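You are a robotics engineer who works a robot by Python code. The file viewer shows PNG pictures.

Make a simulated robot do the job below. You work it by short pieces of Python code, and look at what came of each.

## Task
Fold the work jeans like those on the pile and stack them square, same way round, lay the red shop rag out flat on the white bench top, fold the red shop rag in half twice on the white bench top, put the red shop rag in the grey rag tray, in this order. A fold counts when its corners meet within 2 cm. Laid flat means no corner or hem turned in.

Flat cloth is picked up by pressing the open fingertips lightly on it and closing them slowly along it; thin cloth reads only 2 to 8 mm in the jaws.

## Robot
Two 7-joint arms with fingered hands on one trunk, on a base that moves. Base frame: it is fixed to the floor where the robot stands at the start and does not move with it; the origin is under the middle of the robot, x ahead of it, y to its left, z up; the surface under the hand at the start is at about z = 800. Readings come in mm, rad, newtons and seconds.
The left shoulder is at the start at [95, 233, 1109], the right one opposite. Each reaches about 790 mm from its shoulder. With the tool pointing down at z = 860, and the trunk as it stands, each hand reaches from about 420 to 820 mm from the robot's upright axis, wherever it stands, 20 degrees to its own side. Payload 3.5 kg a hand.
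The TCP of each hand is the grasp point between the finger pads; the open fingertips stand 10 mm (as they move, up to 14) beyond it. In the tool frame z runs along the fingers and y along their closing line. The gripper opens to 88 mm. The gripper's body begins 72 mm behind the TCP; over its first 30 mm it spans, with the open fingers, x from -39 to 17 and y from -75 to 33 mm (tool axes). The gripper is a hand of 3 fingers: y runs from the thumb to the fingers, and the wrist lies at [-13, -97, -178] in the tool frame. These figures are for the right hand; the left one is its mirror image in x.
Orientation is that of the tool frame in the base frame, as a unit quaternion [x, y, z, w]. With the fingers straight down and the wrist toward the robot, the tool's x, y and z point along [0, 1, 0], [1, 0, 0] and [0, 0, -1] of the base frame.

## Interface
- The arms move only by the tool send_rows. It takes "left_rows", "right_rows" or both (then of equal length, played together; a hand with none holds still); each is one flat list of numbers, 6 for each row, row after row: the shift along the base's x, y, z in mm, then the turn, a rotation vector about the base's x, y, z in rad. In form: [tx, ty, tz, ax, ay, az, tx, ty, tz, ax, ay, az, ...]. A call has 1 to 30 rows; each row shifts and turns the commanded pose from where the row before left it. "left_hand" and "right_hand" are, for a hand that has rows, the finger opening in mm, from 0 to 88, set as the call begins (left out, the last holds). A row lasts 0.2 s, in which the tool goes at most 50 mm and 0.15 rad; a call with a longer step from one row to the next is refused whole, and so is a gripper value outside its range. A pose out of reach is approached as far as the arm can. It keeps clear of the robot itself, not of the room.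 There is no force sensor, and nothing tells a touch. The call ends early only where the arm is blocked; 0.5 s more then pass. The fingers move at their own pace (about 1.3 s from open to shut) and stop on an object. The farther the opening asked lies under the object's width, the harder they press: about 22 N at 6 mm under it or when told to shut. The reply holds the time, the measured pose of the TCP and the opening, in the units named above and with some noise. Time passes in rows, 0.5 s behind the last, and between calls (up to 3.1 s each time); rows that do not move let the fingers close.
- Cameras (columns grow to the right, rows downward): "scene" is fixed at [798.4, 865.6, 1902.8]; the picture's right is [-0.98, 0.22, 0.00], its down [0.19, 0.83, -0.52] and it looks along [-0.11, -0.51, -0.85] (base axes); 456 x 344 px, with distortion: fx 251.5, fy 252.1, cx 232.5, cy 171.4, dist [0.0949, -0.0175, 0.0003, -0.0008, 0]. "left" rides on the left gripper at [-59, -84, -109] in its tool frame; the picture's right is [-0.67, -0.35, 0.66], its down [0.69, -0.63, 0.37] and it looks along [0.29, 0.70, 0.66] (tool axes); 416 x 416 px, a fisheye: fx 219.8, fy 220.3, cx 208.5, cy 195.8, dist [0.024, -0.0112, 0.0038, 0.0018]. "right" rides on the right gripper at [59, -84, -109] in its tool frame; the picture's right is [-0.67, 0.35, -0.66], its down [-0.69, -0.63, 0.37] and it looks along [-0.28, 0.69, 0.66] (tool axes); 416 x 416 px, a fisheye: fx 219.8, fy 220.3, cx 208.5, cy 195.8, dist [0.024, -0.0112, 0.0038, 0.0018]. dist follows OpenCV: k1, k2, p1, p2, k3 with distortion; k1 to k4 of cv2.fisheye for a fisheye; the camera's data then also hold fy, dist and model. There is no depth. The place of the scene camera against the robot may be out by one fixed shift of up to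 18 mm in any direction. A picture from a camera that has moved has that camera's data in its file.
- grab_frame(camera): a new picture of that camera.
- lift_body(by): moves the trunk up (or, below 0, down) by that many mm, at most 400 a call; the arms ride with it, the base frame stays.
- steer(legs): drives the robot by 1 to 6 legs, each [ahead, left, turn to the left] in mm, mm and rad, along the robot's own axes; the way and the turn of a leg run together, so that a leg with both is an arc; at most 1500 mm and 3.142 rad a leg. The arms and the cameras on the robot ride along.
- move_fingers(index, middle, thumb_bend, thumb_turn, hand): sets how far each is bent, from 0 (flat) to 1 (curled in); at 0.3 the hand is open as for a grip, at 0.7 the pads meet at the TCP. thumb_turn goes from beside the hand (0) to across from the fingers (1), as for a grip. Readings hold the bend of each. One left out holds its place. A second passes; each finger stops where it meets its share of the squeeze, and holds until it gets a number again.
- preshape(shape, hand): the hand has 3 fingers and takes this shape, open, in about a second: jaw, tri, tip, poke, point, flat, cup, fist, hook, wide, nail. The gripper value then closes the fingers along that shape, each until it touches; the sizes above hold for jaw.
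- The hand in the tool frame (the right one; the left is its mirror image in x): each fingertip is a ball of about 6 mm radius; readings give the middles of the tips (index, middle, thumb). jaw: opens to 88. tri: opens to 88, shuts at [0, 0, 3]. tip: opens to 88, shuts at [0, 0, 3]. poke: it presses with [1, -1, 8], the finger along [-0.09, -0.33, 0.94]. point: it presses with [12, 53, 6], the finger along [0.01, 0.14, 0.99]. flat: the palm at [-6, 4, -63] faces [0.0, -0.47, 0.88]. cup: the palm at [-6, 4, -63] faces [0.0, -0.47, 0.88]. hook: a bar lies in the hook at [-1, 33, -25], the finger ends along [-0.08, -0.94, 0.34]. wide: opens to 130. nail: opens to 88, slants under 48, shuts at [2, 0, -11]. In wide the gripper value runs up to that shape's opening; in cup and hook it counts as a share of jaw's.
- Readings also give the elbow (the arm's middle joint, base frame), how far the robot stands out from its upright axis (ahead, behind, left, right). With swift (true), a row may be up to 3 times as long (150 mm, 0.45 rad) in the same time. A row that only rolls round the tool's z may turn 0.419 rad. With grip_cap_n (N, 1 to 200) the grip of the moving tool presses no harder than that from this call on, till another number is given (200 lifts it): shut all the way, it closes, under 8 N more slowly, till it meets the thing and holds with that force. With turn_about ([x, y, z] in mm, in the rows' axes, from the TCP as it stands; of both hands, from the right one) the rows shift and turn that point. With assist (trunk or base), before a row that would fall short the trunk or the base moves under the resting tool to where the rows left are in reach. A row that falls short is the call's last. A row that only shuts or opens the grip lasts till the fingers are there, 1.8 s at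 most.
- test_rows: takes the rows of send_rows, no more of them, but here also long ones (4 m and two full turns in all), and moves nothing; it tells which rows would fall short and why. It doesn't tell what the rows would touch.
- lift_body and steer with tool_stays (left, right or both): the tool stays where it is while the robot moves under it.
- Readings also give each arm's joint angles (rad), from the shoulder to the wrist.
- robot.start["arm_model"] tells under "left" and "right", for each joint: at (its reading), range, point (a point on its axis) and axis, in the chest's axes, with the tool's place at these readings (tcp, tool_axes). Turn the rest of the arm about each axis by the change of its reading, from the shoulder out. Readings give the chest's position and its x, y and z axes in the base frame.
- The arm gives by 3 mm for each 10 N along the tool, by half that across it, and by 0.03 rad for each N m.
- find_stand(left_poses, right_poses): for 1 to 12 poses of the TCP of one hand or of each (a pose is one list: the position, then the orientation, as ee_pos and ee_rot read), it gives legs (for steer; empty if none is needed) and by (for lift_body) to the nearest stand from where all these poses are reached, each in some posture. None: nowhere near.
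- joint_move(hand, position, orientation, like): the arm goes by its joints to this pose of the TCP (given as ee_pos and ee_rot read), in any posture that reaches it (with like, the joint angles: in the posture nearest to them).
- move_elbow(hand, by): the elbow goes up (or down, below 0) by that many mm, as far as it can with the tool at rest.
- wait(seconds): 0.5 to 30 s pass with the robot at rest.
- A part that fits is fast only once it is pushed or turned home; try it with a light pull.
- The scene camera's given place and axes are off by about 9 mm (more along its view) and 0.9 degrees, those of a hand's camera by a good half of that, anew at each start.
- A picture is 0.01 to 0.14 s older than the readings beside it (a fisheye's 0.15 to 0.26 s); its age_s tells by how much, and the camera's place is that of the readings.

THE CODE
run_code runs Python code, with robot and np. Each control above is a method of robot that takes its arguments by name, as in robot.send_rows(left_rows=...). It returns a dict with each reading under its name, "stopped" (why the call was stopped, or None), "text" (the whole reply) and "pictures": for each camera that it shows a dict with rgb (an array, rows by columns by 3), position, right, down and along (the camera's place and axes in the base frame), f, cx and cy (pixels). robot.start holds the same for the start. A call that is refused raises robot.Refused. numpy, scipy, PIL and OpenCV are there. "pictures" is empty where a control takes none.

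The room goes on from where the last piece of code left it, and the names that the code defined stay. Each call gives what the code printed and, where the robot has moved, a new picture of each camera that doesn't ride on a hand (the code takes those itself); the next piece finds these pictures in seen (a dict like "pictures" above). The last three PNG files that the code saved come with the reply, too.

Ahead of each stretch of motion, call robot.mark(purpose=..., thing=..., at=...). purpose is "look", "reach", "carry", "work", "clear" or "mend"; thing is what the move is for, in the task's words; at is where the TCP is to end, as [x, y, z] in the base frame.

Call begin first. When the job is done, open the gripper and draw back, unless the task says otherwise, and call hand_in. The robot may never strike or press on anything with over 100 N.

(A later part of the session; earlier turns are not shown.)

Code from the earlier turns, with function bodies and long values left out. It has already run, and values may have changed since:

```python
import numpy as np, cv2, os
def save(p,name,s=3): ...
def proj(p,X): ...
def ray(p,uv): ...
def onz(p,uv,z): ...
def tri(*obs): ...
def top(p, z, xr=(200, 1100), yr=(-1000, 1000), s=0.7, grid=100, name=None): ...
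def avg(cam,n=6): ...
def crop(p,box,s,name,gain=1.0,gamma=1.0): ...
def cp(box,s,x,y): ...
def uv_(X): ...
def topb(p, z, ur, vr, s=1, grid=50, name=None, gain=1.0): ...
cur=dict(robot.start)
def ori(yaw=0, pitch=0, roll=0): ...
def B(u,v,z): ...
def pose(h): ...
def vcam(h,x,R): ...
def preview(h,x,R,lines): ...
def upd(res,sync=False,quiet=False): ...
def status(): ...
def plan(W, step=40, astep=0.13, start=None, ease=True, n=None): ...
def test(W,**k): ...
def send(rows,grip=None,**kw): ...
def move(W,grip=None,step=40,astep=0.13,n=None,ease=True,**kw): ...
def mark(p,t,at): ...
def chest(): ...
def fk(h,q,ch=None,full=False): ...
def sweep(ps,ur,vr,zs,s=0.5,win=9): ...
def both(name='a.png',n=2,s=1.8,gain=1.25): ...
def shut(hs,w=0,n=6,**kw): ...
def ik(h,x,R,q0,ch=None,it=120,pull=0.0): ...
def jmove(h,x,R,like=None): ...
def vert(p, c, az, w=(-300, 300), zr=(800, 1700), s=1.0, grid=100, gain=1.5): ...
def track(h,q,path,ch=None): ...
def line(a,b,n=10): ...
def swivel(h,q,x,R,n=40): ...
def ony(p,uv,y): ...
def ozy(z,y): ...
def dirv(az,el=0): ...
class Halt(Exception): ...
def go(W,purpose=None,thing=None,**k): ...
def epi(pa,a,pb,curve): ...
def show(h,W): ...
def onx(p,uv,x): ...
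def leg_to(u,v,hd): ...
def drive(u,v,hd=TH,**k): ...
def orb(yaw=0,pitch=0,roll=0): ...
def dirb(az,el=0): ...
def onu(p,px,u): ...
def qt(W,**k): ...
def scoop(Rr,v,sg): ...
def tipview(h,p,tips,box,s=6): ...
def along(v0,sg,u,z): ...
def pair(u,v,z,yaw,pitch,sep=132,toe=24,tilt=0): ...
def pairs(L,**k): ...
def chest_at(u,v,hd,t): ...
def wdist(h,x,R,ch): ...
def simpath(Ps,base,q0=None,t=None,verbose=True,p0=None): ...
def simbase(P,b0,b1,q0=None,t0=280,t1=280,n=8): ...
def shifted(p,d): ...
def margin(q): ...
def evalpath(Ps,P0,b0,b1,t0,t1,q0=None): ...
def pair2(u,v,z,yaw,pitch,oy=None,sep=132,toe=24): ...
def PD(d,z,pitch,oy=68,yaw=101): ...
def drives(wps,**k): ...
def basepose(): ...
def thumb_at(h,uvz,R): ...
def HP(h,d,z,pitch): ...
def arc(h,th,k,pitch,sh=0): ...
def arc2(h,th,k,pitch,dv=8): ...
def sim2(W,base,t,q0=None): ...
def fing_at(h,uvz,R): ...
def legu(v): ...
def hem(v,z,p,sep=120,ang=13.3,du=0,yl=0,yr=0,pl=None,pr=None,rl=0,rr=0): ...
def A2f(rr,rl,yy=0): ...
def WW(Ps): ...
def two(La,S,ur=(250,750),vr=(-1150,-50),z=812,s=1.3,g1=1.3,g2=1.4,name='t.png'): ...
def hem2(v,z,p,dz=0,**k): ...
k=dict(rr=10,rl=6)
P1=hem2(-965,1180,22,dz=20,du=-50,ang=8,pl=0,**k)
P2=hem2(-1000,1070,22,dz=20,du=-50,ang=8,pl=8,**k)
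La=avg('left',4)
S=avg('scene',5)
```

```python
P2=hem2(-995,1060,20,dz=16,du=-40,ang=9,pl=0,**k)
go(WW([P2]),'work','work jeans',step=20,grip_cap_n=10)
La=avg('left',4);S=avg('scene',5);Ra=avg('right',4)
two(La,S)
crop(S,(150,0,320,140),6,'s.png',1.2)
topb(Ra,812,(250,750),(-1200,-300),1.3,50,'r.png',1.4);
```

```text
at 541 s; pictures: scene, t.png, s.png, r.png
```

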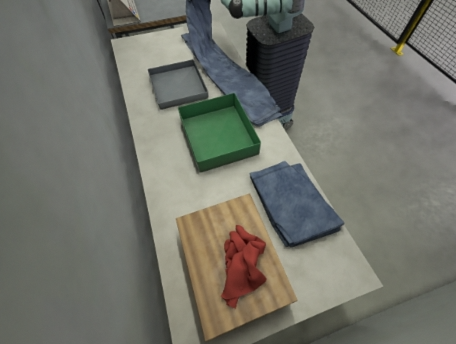

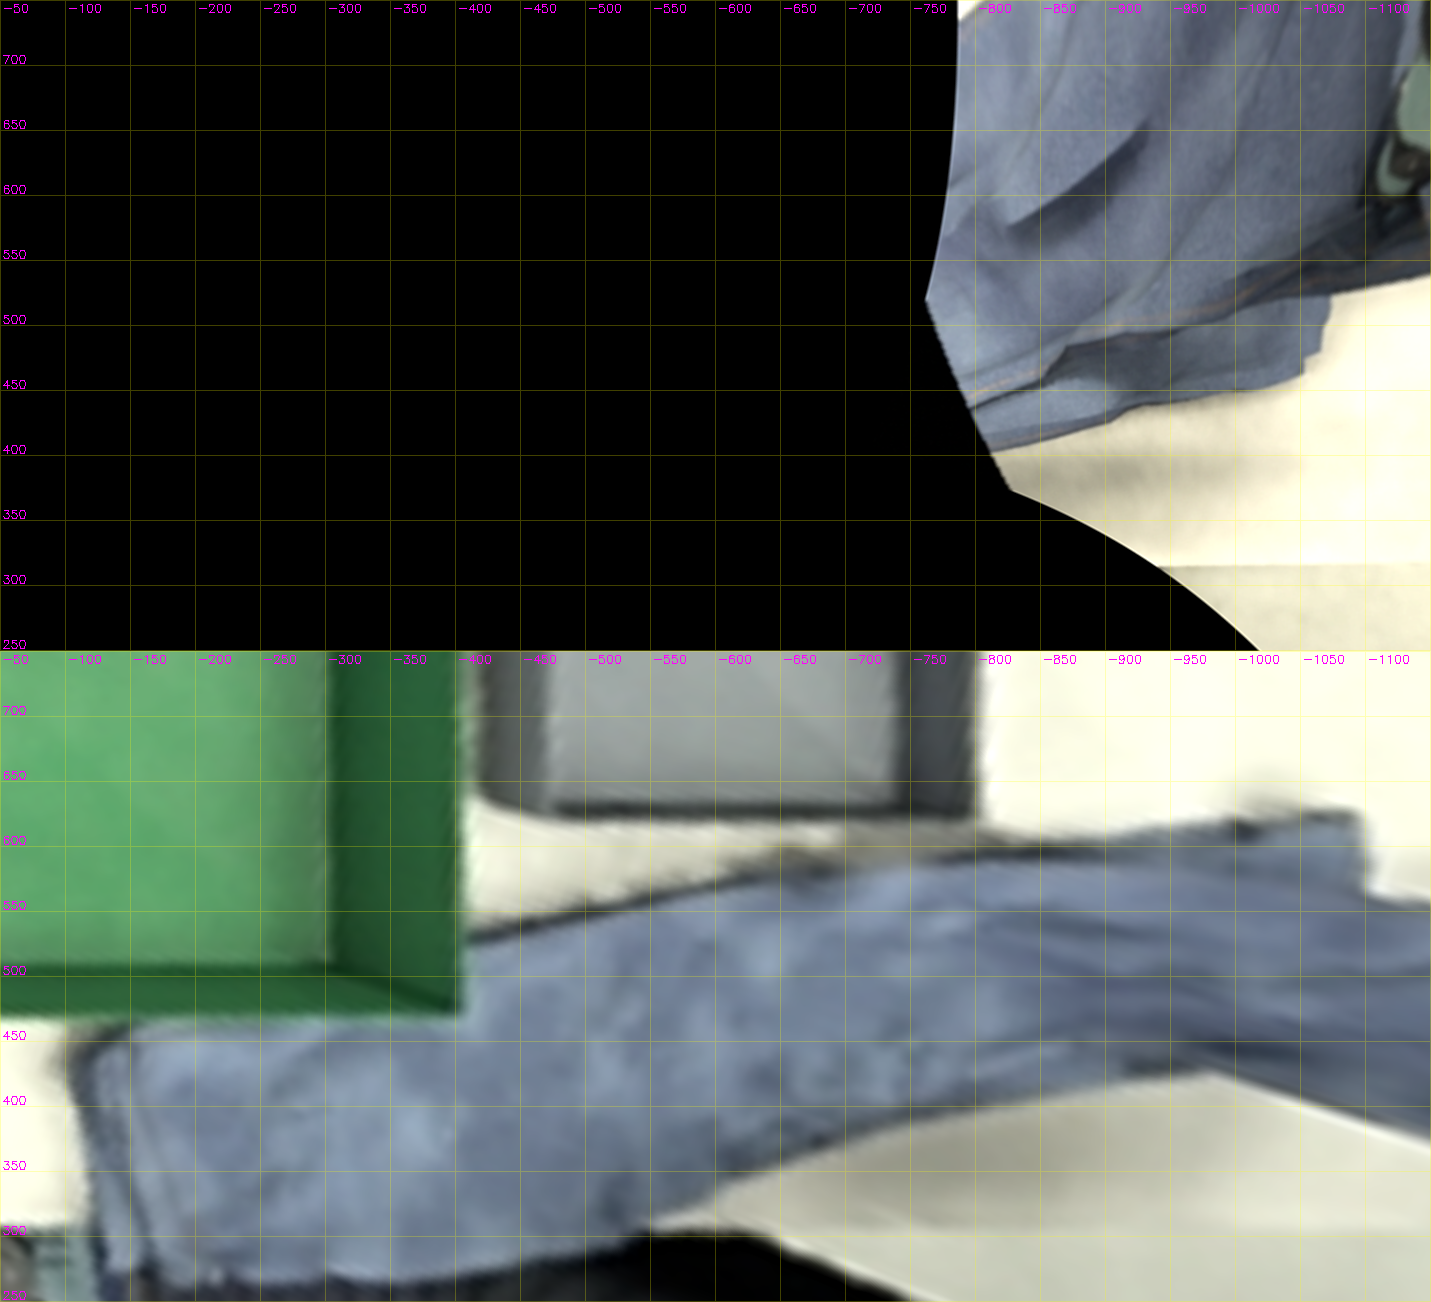

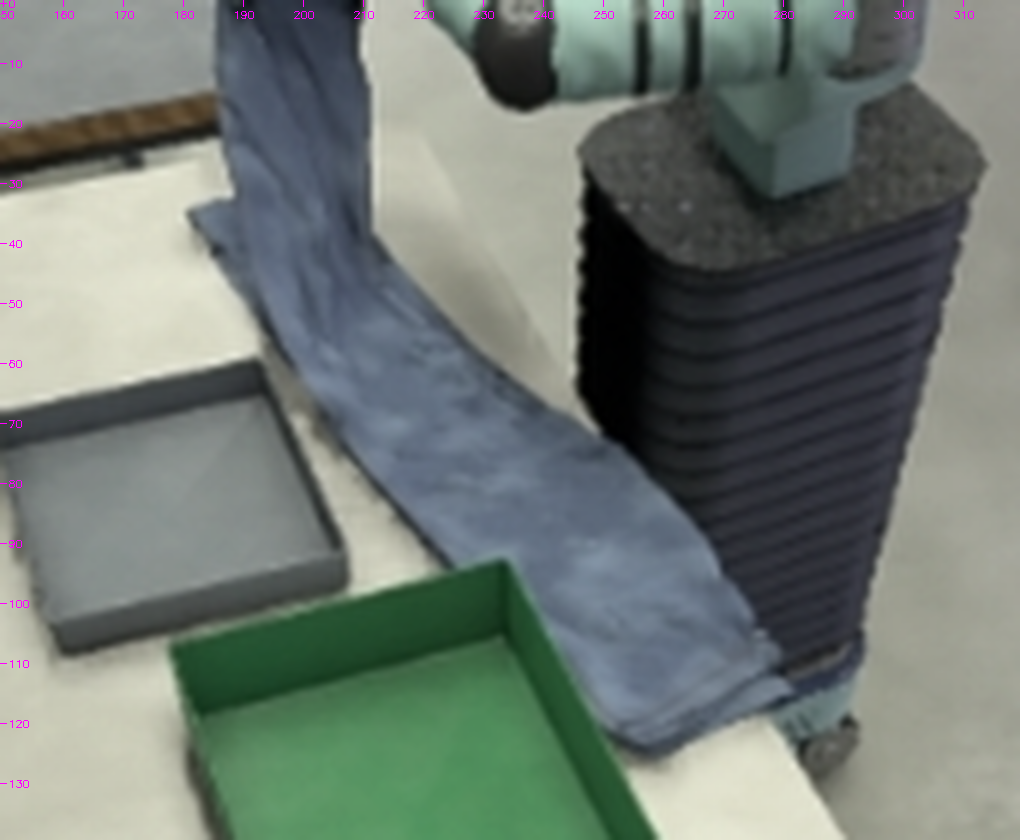

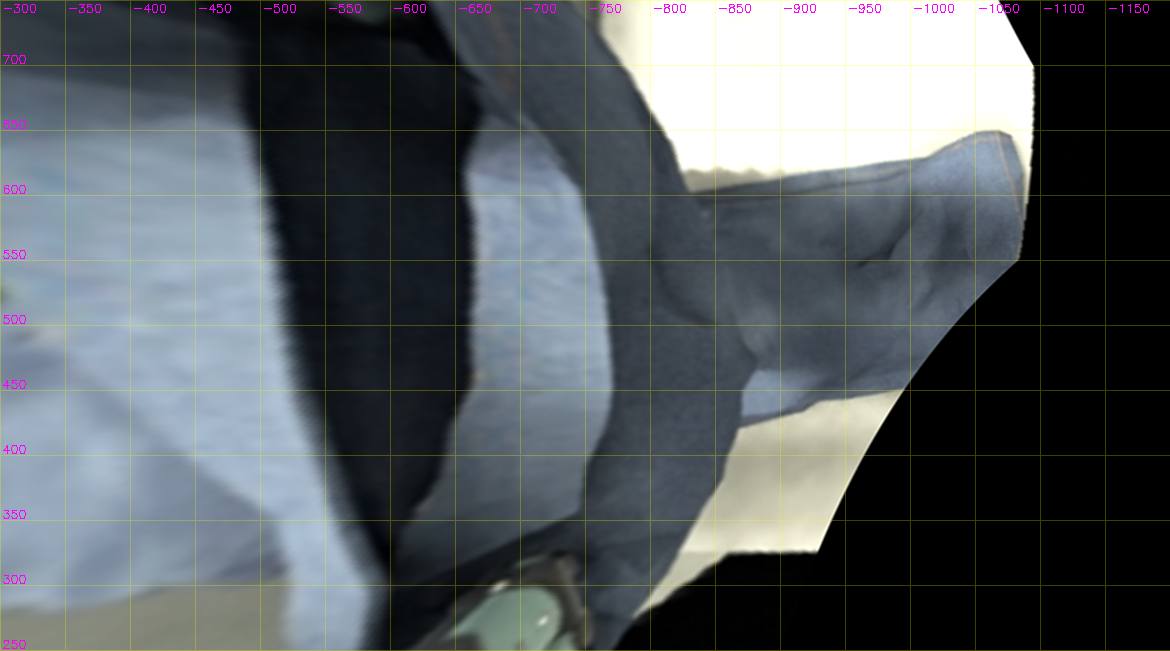

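```python
Ra=avg('right',8);La=avg('left',8)
crop(Ra,(0,150,160,416),4,'r.png',1.9)
crop(La,(180,100,416,416),3.4,'l.png',1.5)
status()
```

```text
left [ 571.2 -936.7 1052.8] bench [  440.5 -1004.8  1052.8] w 0.0 err [-0.2 -0.4  0.8] 0.009 elbow [460.8, -579.8, 1157.1] q [ 1.66  0.07 -0.97  1.4   1.67 -1.47  0.51]
right [ 686.2 -905.3 1067.6] bench [ 558.7 -989.1 1067.6] w 0.1 err [-0.1 -3.5 -0.4] 0.014 elbow [492.4, -1159.6, 1061.1] q [ 0.89  0.9  -0.12  1.52  2.57 -1.97 -0.46]
t 541.1 base [139.8, -782.5, 0.211] trunk [-239.0, 215.0] chest [151.5, -783.3, 1163.7]
at 541 s; pictures: r.png, l.png
```

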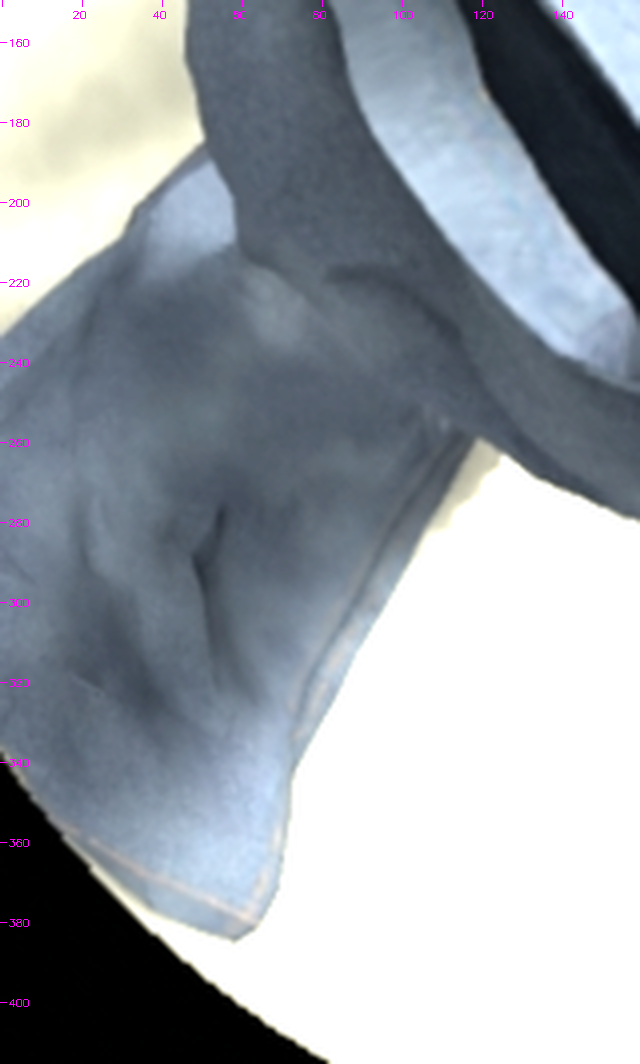

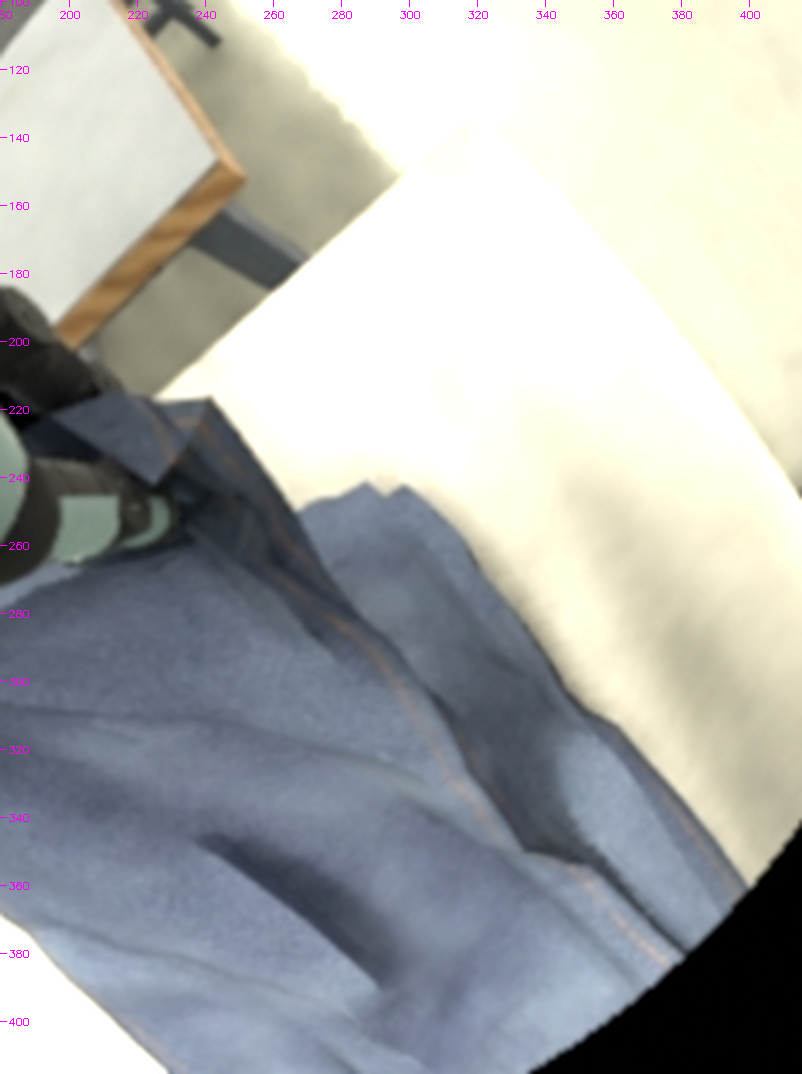

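```python
k=dict(rr=12,rl=6)
Ps=[hem2(-900,1085,10,dz=8,du=-25,ang=12,pl=0,**k),hem2(-810,1075,0,dz=0,du=-15,ang=12,pl=2,**k)]
go(WW(Ps),'work','work jeans',step=28,grip_cap_n=10)
status()
q={h:np.array(cur[h+'_joint angles']) for h in('left','right')}
simpath([hem(-600,970,-12,du=-20,ang=14.5,**k),hem(-505,870,-22,du=-21,ang=14.5,**k)],(36,-700,5),t=65);
S=avg('scene',5);crop(S,(150,0,320,140),6,'s.png',1.2)
```

```text
left [ 528.7 -758.3 1075.3] bench [ 422.3 -822.3 1075.3] w 0.0 err [-0.4  0.1  0.3] 0.003 elbow [427.1, -402.0, 1142.9] q [ 1.45  0.63 -0.84  2.04  1.83 -1.56  0.65]
right [ 643.2 -717.5 1074.7] bench [ 541.3 -797.2 1074.7] w 0.1 err [ 1.1  0.5 -0.3] 0.007 elbow [544.0, -1038.2, 1099.5] q [ 1.26  0.62 -0.52  1.66  2.09 -1.87 -0.06]
t 543.4 base [139.8, -782.5, 0.211] trunk [-239.0, 215.0] chest [152.4, -781.5, 1163.8]
left [ 369. -615.  970.] [ 0.77  0.94 -0.64  2.42  1.57 -1.27  0.29] 0 0.0 wd 257 elb [ 233. -236. 1030.]
left [ 345. -520.  870.] [ 0.12  1.08 -0.39  2.26  1.86 -0.89 -0.71] 0 0.0 wd 304 elb [  75. -197. 1006.]
right [ 485. -585.  970.] [ 1.27  0.3  -0.81  1.61  1.7  -1.81  0.11] 0 0.0 wd 446 elb [ 404. -908. 1060.]
right [ 462. -490.  870.] [ 1.31 -0.08 -1.    1.13  1.39 -1.65  0.04] 0 0.0 wd 526 elb [ 365. -796. 1047.]
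at 544 s; pictures: scene, s.png
```

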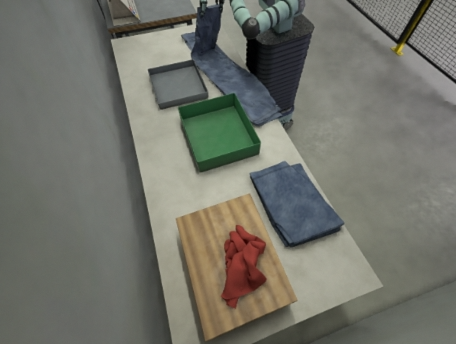

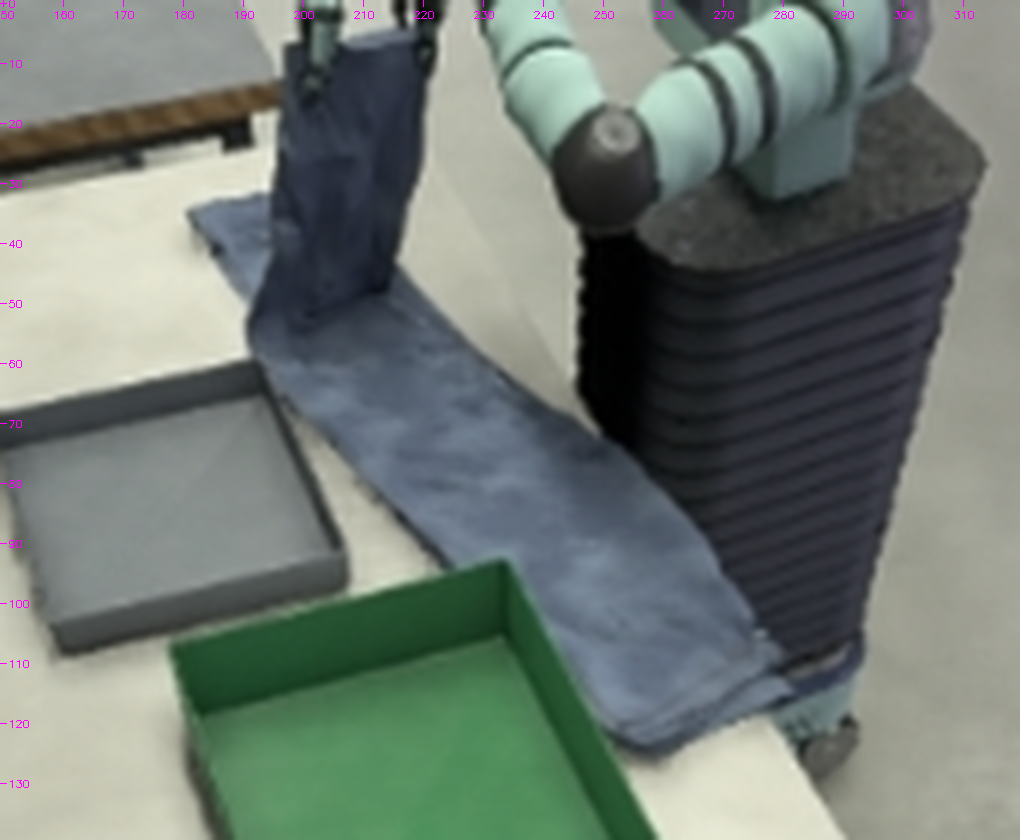

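```python
mark('work','work jeans',B(350,-530,880))
r=drives([(30,-705,4.4)])
Ps=[hem(-610,975,-12,du=-18,ang=14.5,**k),hem(-520,880,-24,du=-21,ang=14.5,**k)]
go(WW(Ps),'work','work jeans',step=25,grip_cap_n=10)
status()
La,Ra=both('h.png',3);S=avg('scene',6)
two(La,S)
crop(S,(150,0,320,140),6,'s.png',1.2)
```

```text
base at [  32. -703.] hd 3.9 []
left [ 417.9 -488.3  880.5] bench [ 348.7 -539.9  880.5] w 0.0 err [ 0.5 -4.8  0.5] 0.007 elbow [108.4, -190.6, 1002.3] q [ 0.14  1.05 -0.4   2.29  1.81 -0.87 -0.64]
right [ 528.4 -439.   878.4] bench [ 464.8 -505.8  878.4] w 0.1 err [-0.1 -0.9 -1.6] 0.003 elbow [471.5, -752.5, 1055.6] q [ 1.34 -0.05 -1.02  1.16  1.44 -1.7   0.07]
t 549.8 base [126.3, -692.8, 0.203] trunk [-239.0, 215.0] chest [133.9, -688.9, 1163.0]
at 550 s; pictures: scene, h.png, t.png, s.png
```

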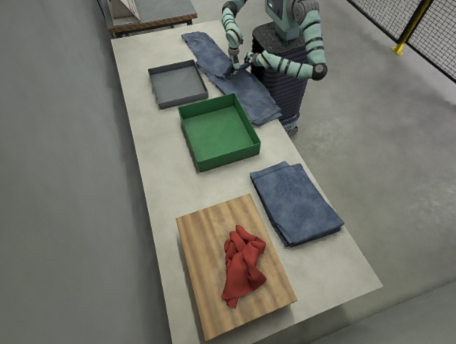

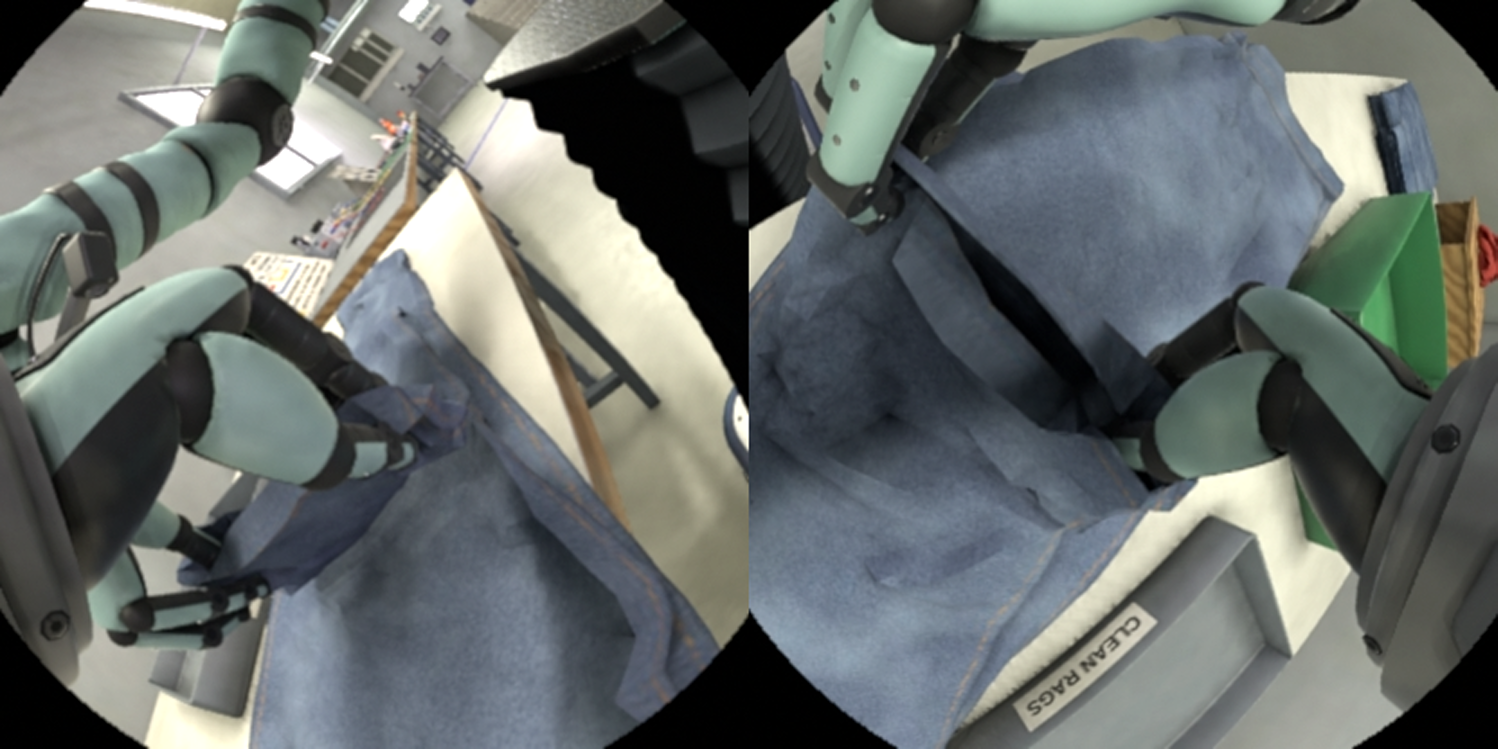

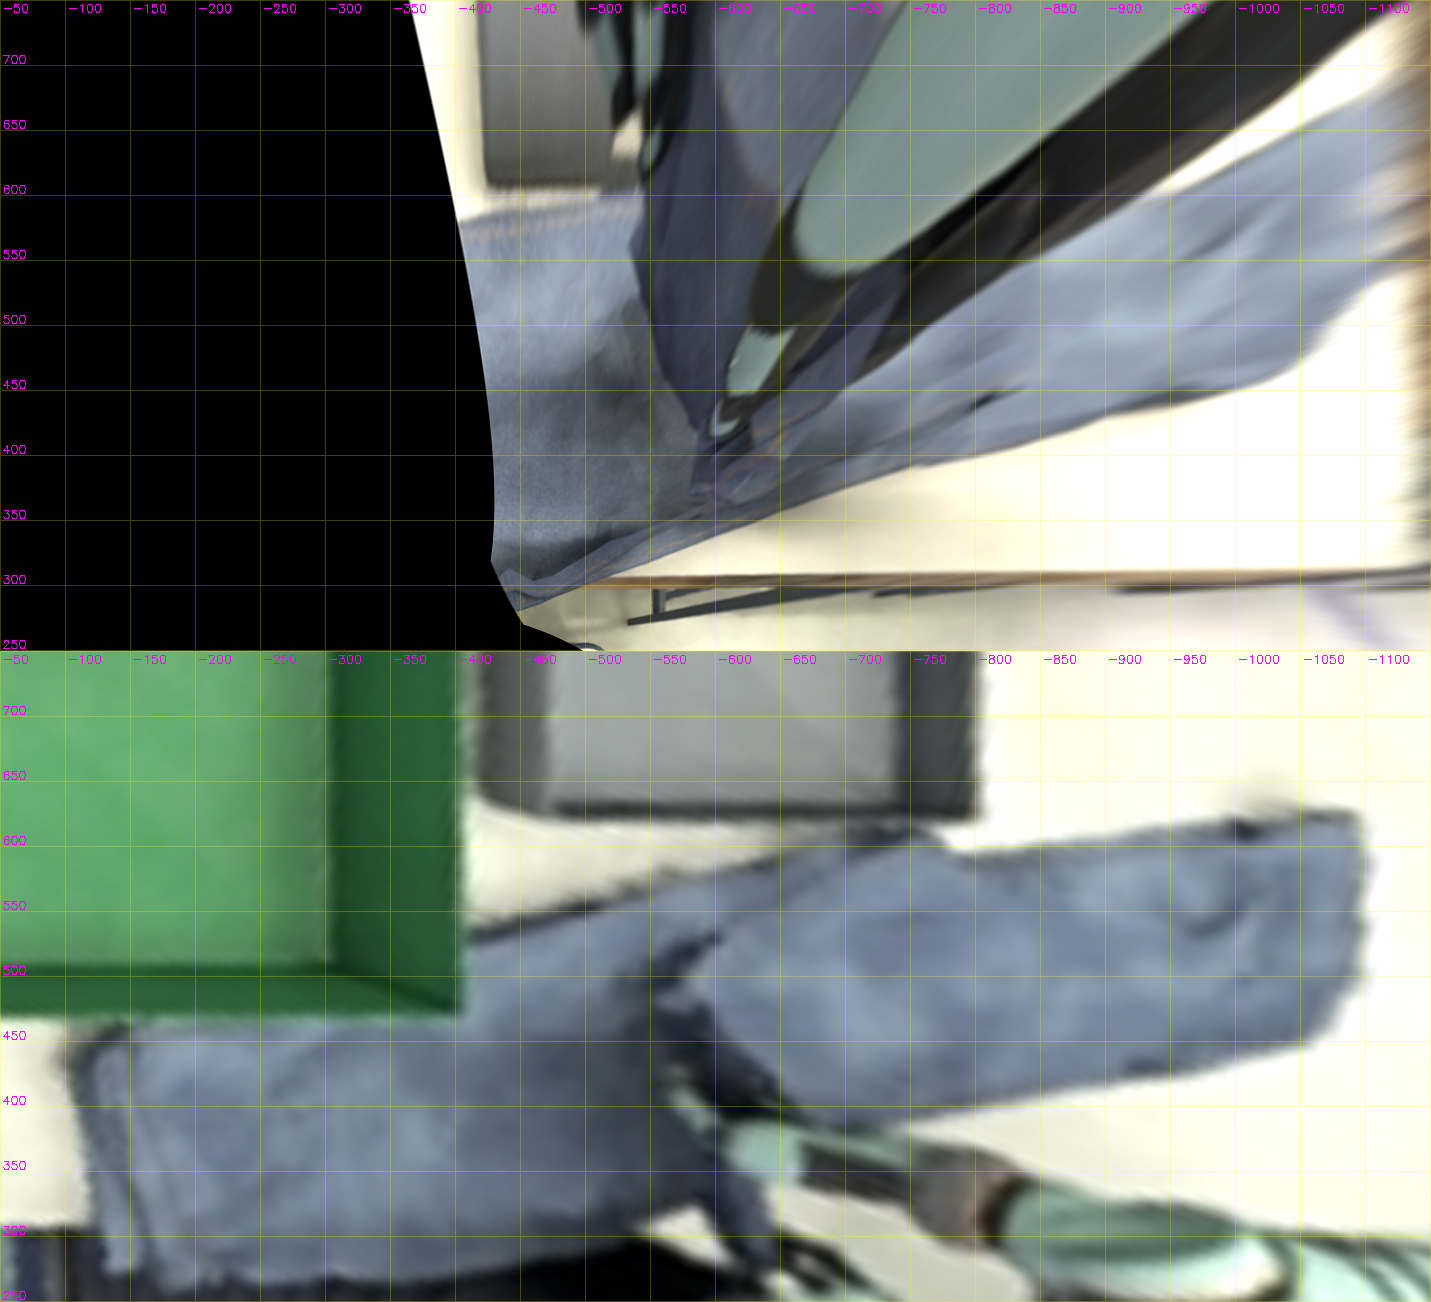

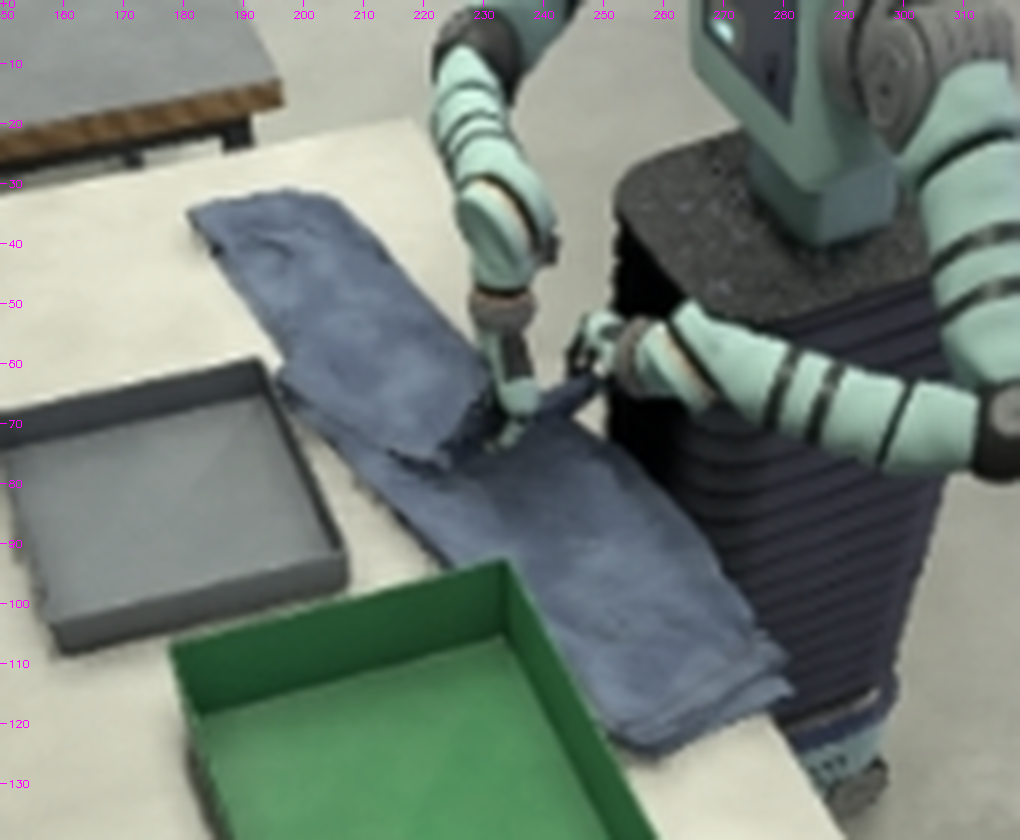

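```python
Wd={'left':[(B(352,-552,843),orb(-75.5,36,4))],'right':[(B(468,-508,843),orb(104.5,-36,-10))]}
go(Wd,'work','work jeans',step=12,astep=0.07,grip_cap_n=10)
status()
La,Ra=both('h.png',3);S=avg('scene',6)
crop(S,(170,30,290,120),8,'s.png',1.3)
topb(Ra,820,(250,700),(-900,-50),1.5,50,'r.png',1.5);
```

```text
left [ 422.9 -502.5  842.6] bench [ 351.8 -554.6  842.6] w 0.0 err [ 0.1 -2.6 -0.4] 0.006 elbow [94.7, -231.3, 951.8] q [ 0.05  0.85 -0.38  2.08  2.09 -0.91 -1.06]
right [ 531.6 -442.1  842.7] bench [ 467.6 -509.3  842.7] w 0.1 err [-0.2 -1.4 -0.3] 0.005 elbow [448.3, -708.9, 1085.2] q [ 1.49 -0.18 -1.24  0.83  1.58 -1.64  0.04]
t 551.2 base [126.3, -692.8, 0.203] trunk [-239.0, 215.0] chest [135.0, -688.6, 1162.3]
at 551 s; pictures: scene, h.png, s.png, r.png
```

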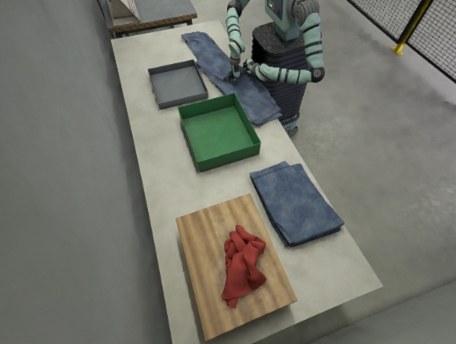

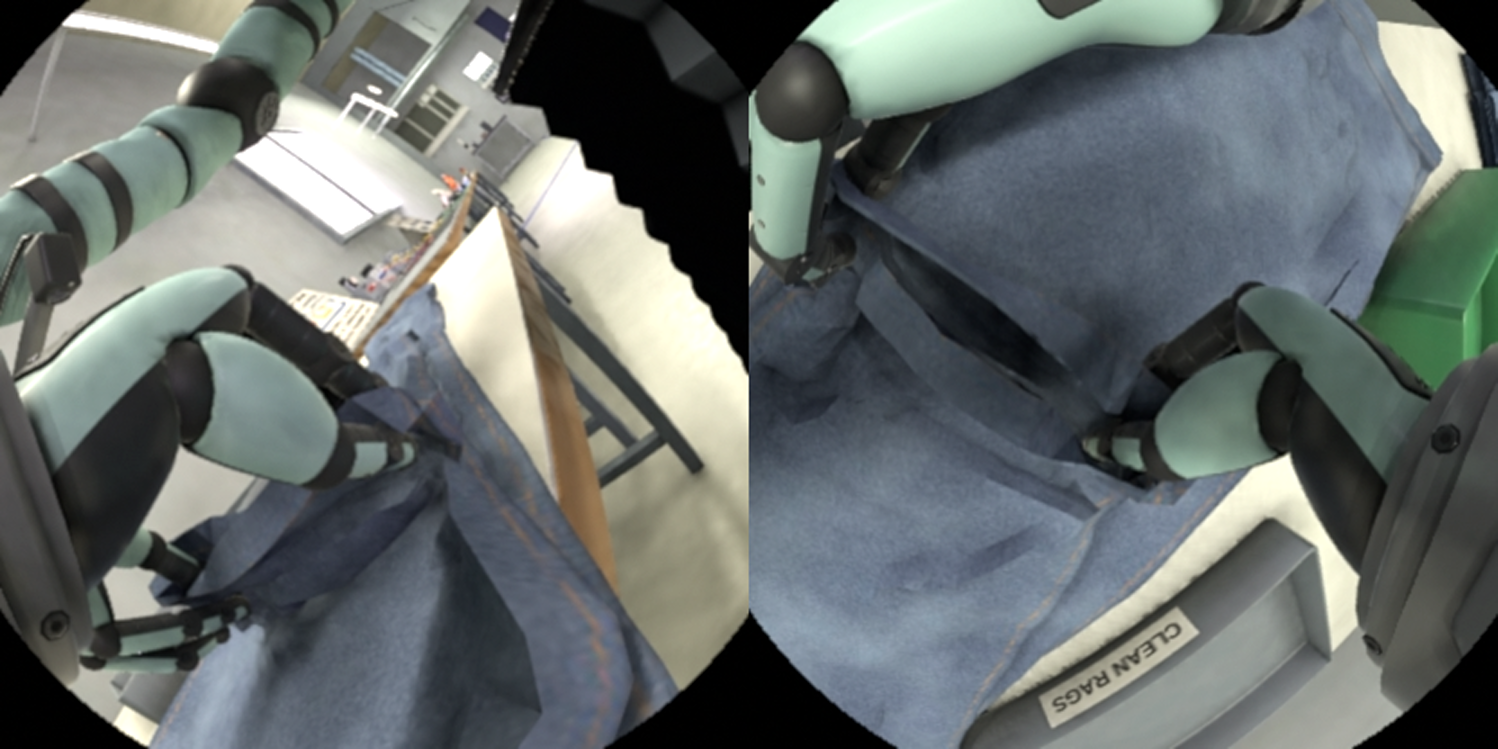

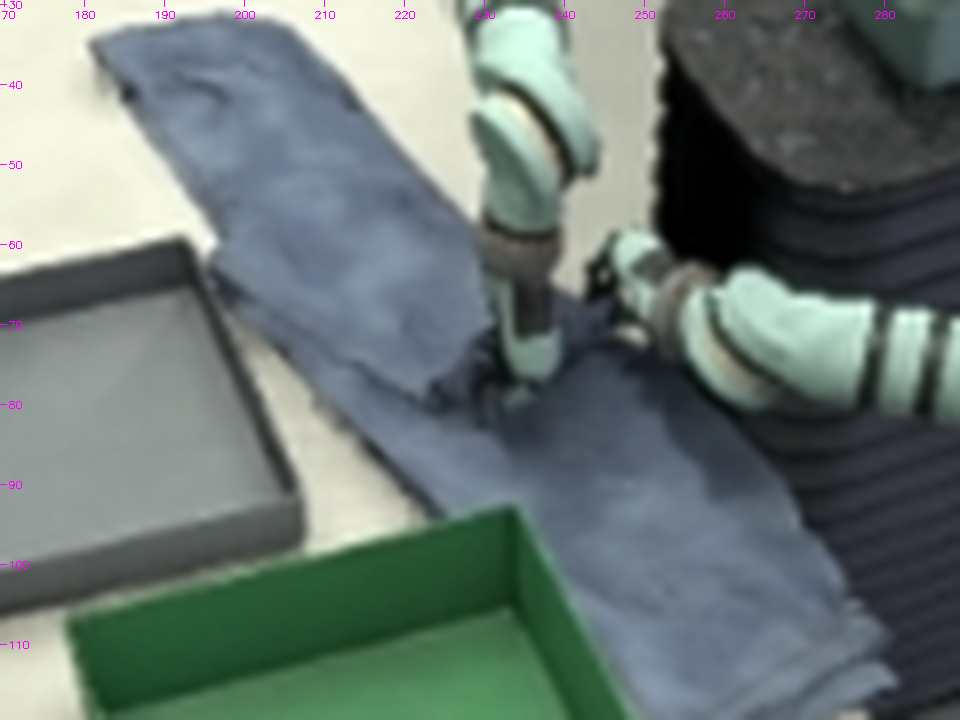

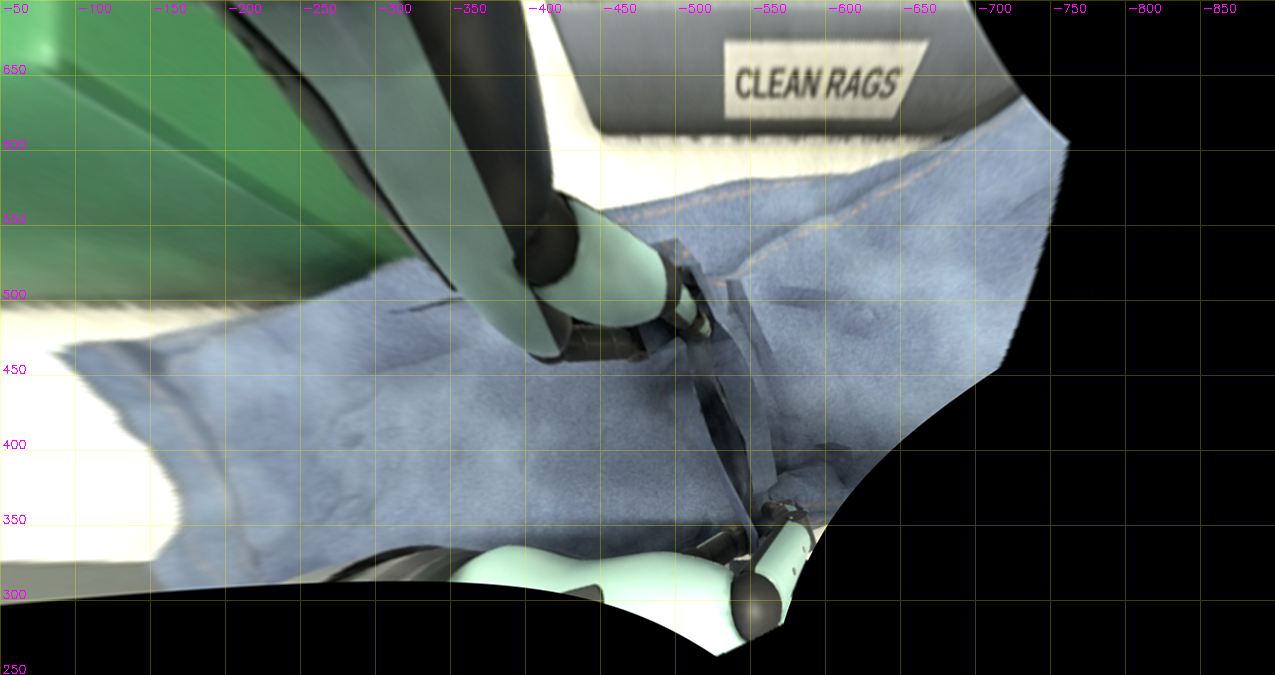

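```python
mark('clear','work jeans',B(340,-490,900))
dl=B(-0.25,0.97,0)-B(0,0,0)
rows={h:np.array([np.r_[dl*4+[0,0,0],0,0,0]]*3+[np.r_[dl*10+[0,0,4],0,0,0]]*3+[np.r_[dl*8+[0,0,14],0,0,0]]*3) for h in('left','right')}
print(robot.test_rows(**{h+'_rows':[float(x) for x in r.ravel()] for h,r in rows.items()})['text'][:400])
```

```text
right hand would fall short: row 4, 5, 6, 7, 8, 9 (row 4: the arm would meet the robot's body; short by 6.0 mm and 0.0 rad; no clear posture reaches the last pose from here; it does with the base 71.0 mm ahead and 71.0 to the left; it does with the tool turned by [0.471, 0.192, 0.087] rad about the base axes; with assist the robot looks for a place from which the rows are in reach)
left fingertips
at 551 s; pictures: scene
```

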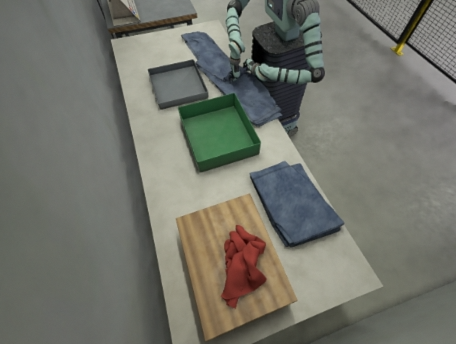

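```python
Wr={'left':[(B(349,-542,845),orb(-75.5,36,4)),(B(342,-512,860),orb(-75.5,33,4)),(B(338,-492,905),orb(-75.5,25,4))],
    'right':[(B(466,-497,845),orb(104.5,-32,-10)),(B(460,-470,862),orb(104.5,-22,-10)),(B(457,-458,905),orb(104.5,-12,-10))]}
print(qt(Wr,step=12,astep=0.07))
go(Wr,'clear','work jeans',grip={'left':30,'right':28},step=11,astep=0.07)
status()
La,Ra=both('h.png',3);S=avg('scene',6)
crop(S,(170,30,290,120),8,'s.png',1.3)
topb(Ra,820,(250,700),(-900,-50),1.5,50,'r.png',1.5);
```

```text
every row is in reach
left [ 403.  -445.9  904.7] bench [ 339.6 -495.9  904.7] w 30.8 err [ 2.1 -3.6 -0.3] 0.009 elbow [79.8, -176.7, 1034.9] q [ 0.02  1.18 -0.22  2.27  2.13 -0.91 -0.82]
right [ 514.3 -392.8  903.5] bench [ 457.  -458.2  903.5] w 27.6 err [ 0.1 -0.2 -1.5] 0.004 elbow [493.1, -741.3, 1127.1] q [ 1.61  0.02 -1.32  1.08  1.77 -1.19 -0.09]
t 553.7 base [126.3, -692.8, 0.203] trunk [-239.0, 215.0] chest [135.3, -689.2, 1164.0]
at 554 s; pictures: scene, h.png, s.png, r.png
```

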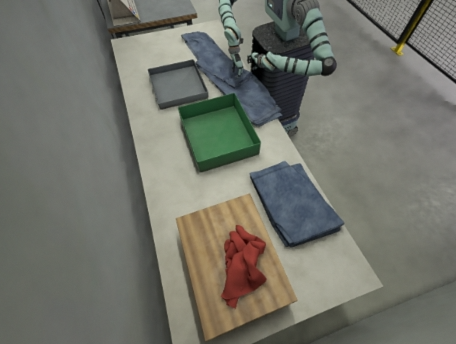

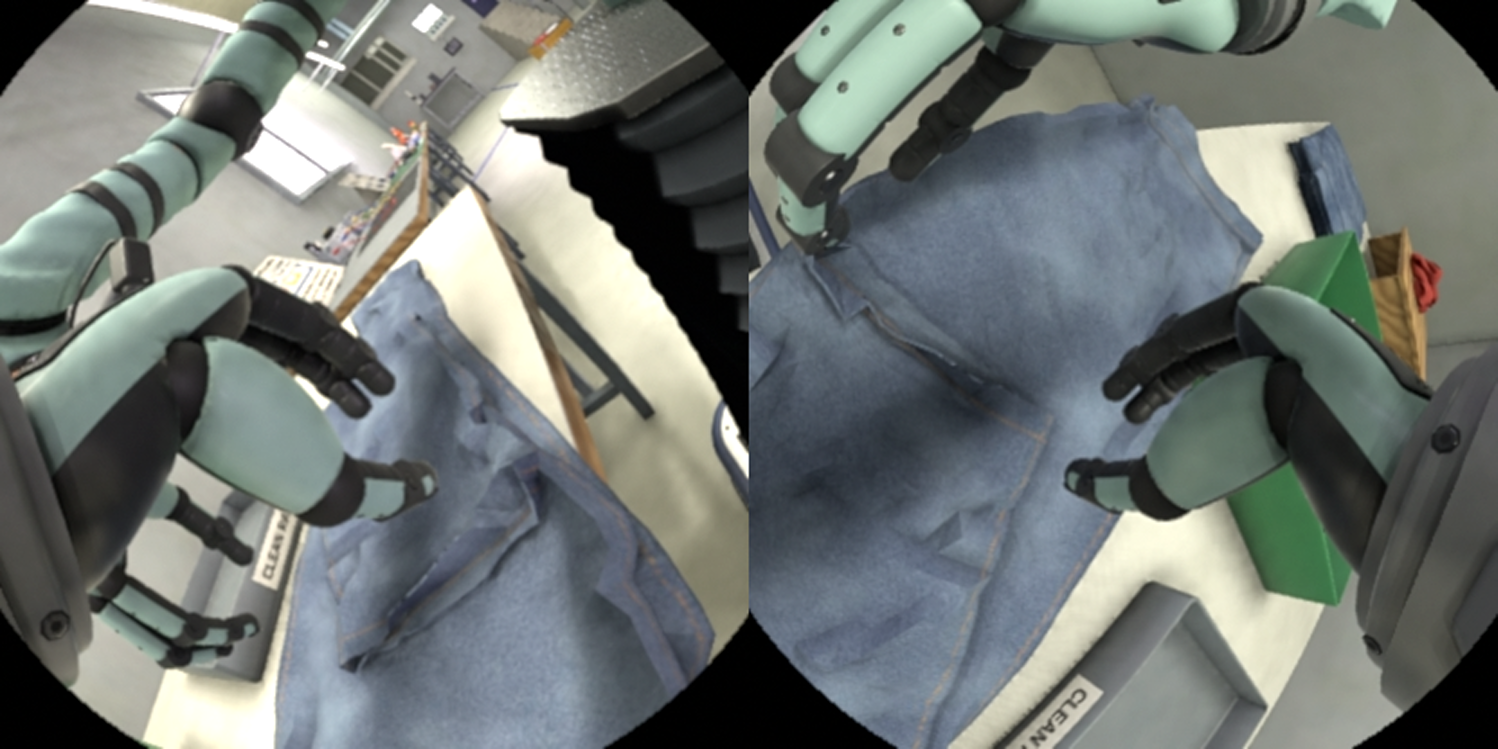

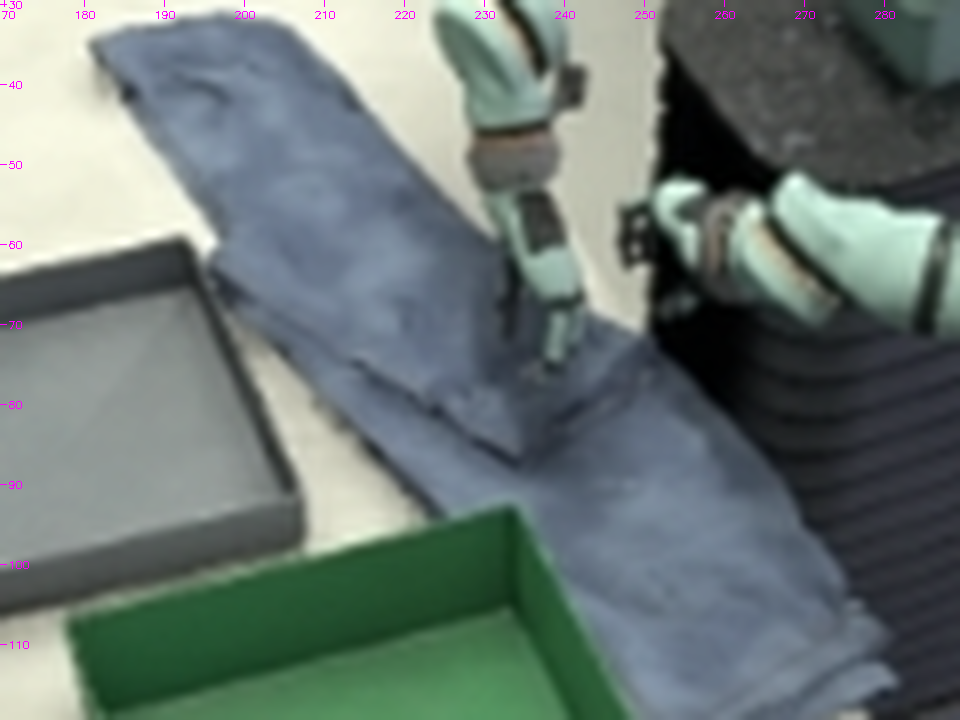

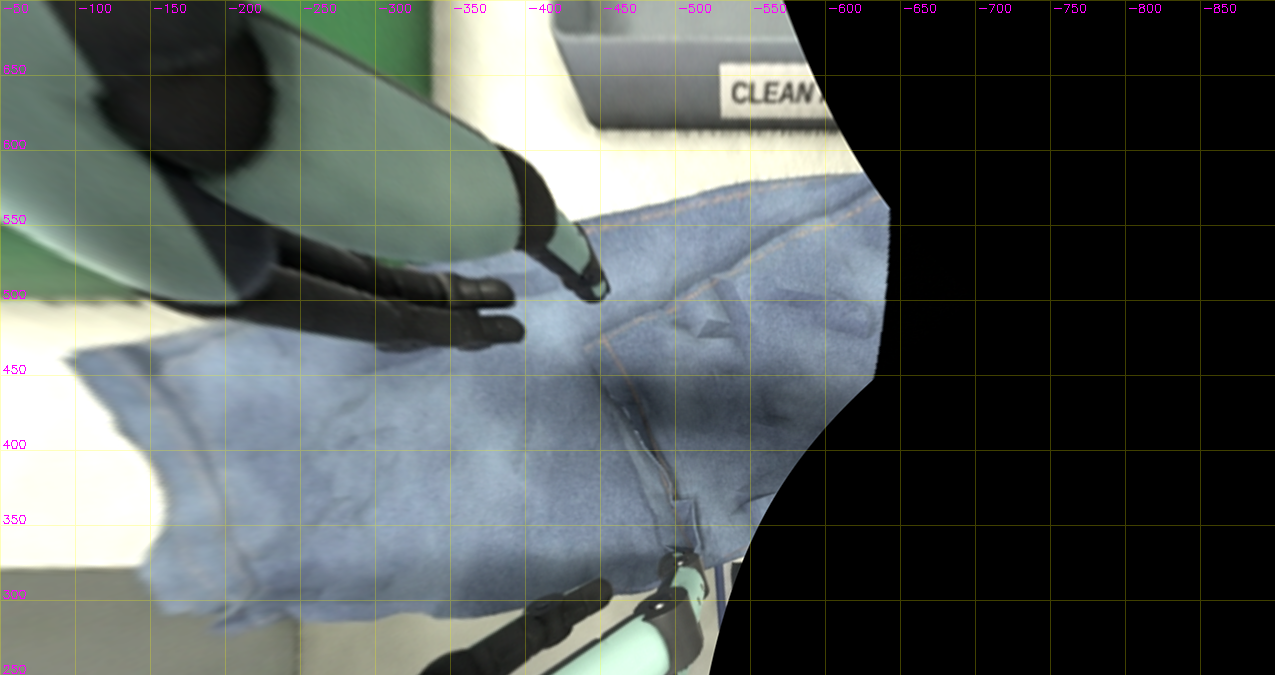

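```python
mark('reach','work jeans',B(615,-1125,905))
Wp={'left':[(B(350,-600,985),orb(-78,0,4))],'right':[(B(520,-720,960),orb(92,15,-5)),(B(585,-965,915),orb(82,30,0))]}
print(qt(Wp))
go(Wp,grip={'left':60,'right':50})
r=drives([(40,-860,8)]);status()
La,Ra=both('h.png',4);S=avg('scene',6)
crop(S,(150,0,320,140),6,'s.png',1.2)
```

```text
Traceback (most recent call last):
  File "code191", line 3, in <module>
    print(qt(Wp))
          ~~^^^^
  File "code82", line 4, in qt
    with contextlib.redirect_stdout(io.StringIO()): t=test(W,**k)
                                                      ~~~~^^^^^^^
  File "code8", line 37, in test
    rows=plan(W,**k); N=len(next(iter(rows.values())))
  File "code8", line 31, in plan
    X=PchipInterpolator(s,ps)(t) if m>1 else ps[0]+np.outer(t/s[-1],ps[1]-ps[0]); Q=Slerp(s,rs)(t)
                                                                                    ~~~~~^^^^^^
ValueError: Expected number of rotations to be equal to number of timestamps given, got 3 rotations and 2 timestamps.
at 554 s; pictures: none, as the robot has not moved
```

```python
Wp={'left':[(B(350,-550,970),orb(-78,10,4)),(B(380,-620,1010),orb(-82,0,4))],'right':[(B(510,-680,960),orb(92,10,-5)),(B(578,-985,925),orb(78,30,0))]}
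print(qt(Wp))
go(Wp,grip={'left':60,'right':50})
r=drives([(40,-860,8)]);status()
La,Ra=both('h.png',4);S=avg('scene',6)
crop(S,(150,0,320,140),6,'s.png',1.2)
```

```text
every row is in reach
base at [  38. -862.] hd 8.5 []
left [ 479.3 -697.5 1008.1] bench [ 381.5 -755.4 1008.1] w 59.2 err [0. 0. 0.] 0.0 elbow [321.8, -357.9, 1118.0] q [ 1.18  0.99 -0.83  2.31  1.89 -1.39  0.37]
right [  748.2 -1013.3   923.7] bench [  605.7 -1104.4   923.7] w 49.7 err [0. 0. 0.] 0.0 elbow [477.4, -1249.0, 1035.4] q [ 0.6   1.02 -0.28  1.24  2.66 -1.55 -0.96]
t 559.8 base [152.9, -849.4, 0.282] trunk [-240.0, 215.0] chest [163.5, -845.1, 1163.1]
at 560 s; pictures: scene, h.png, s.png
```

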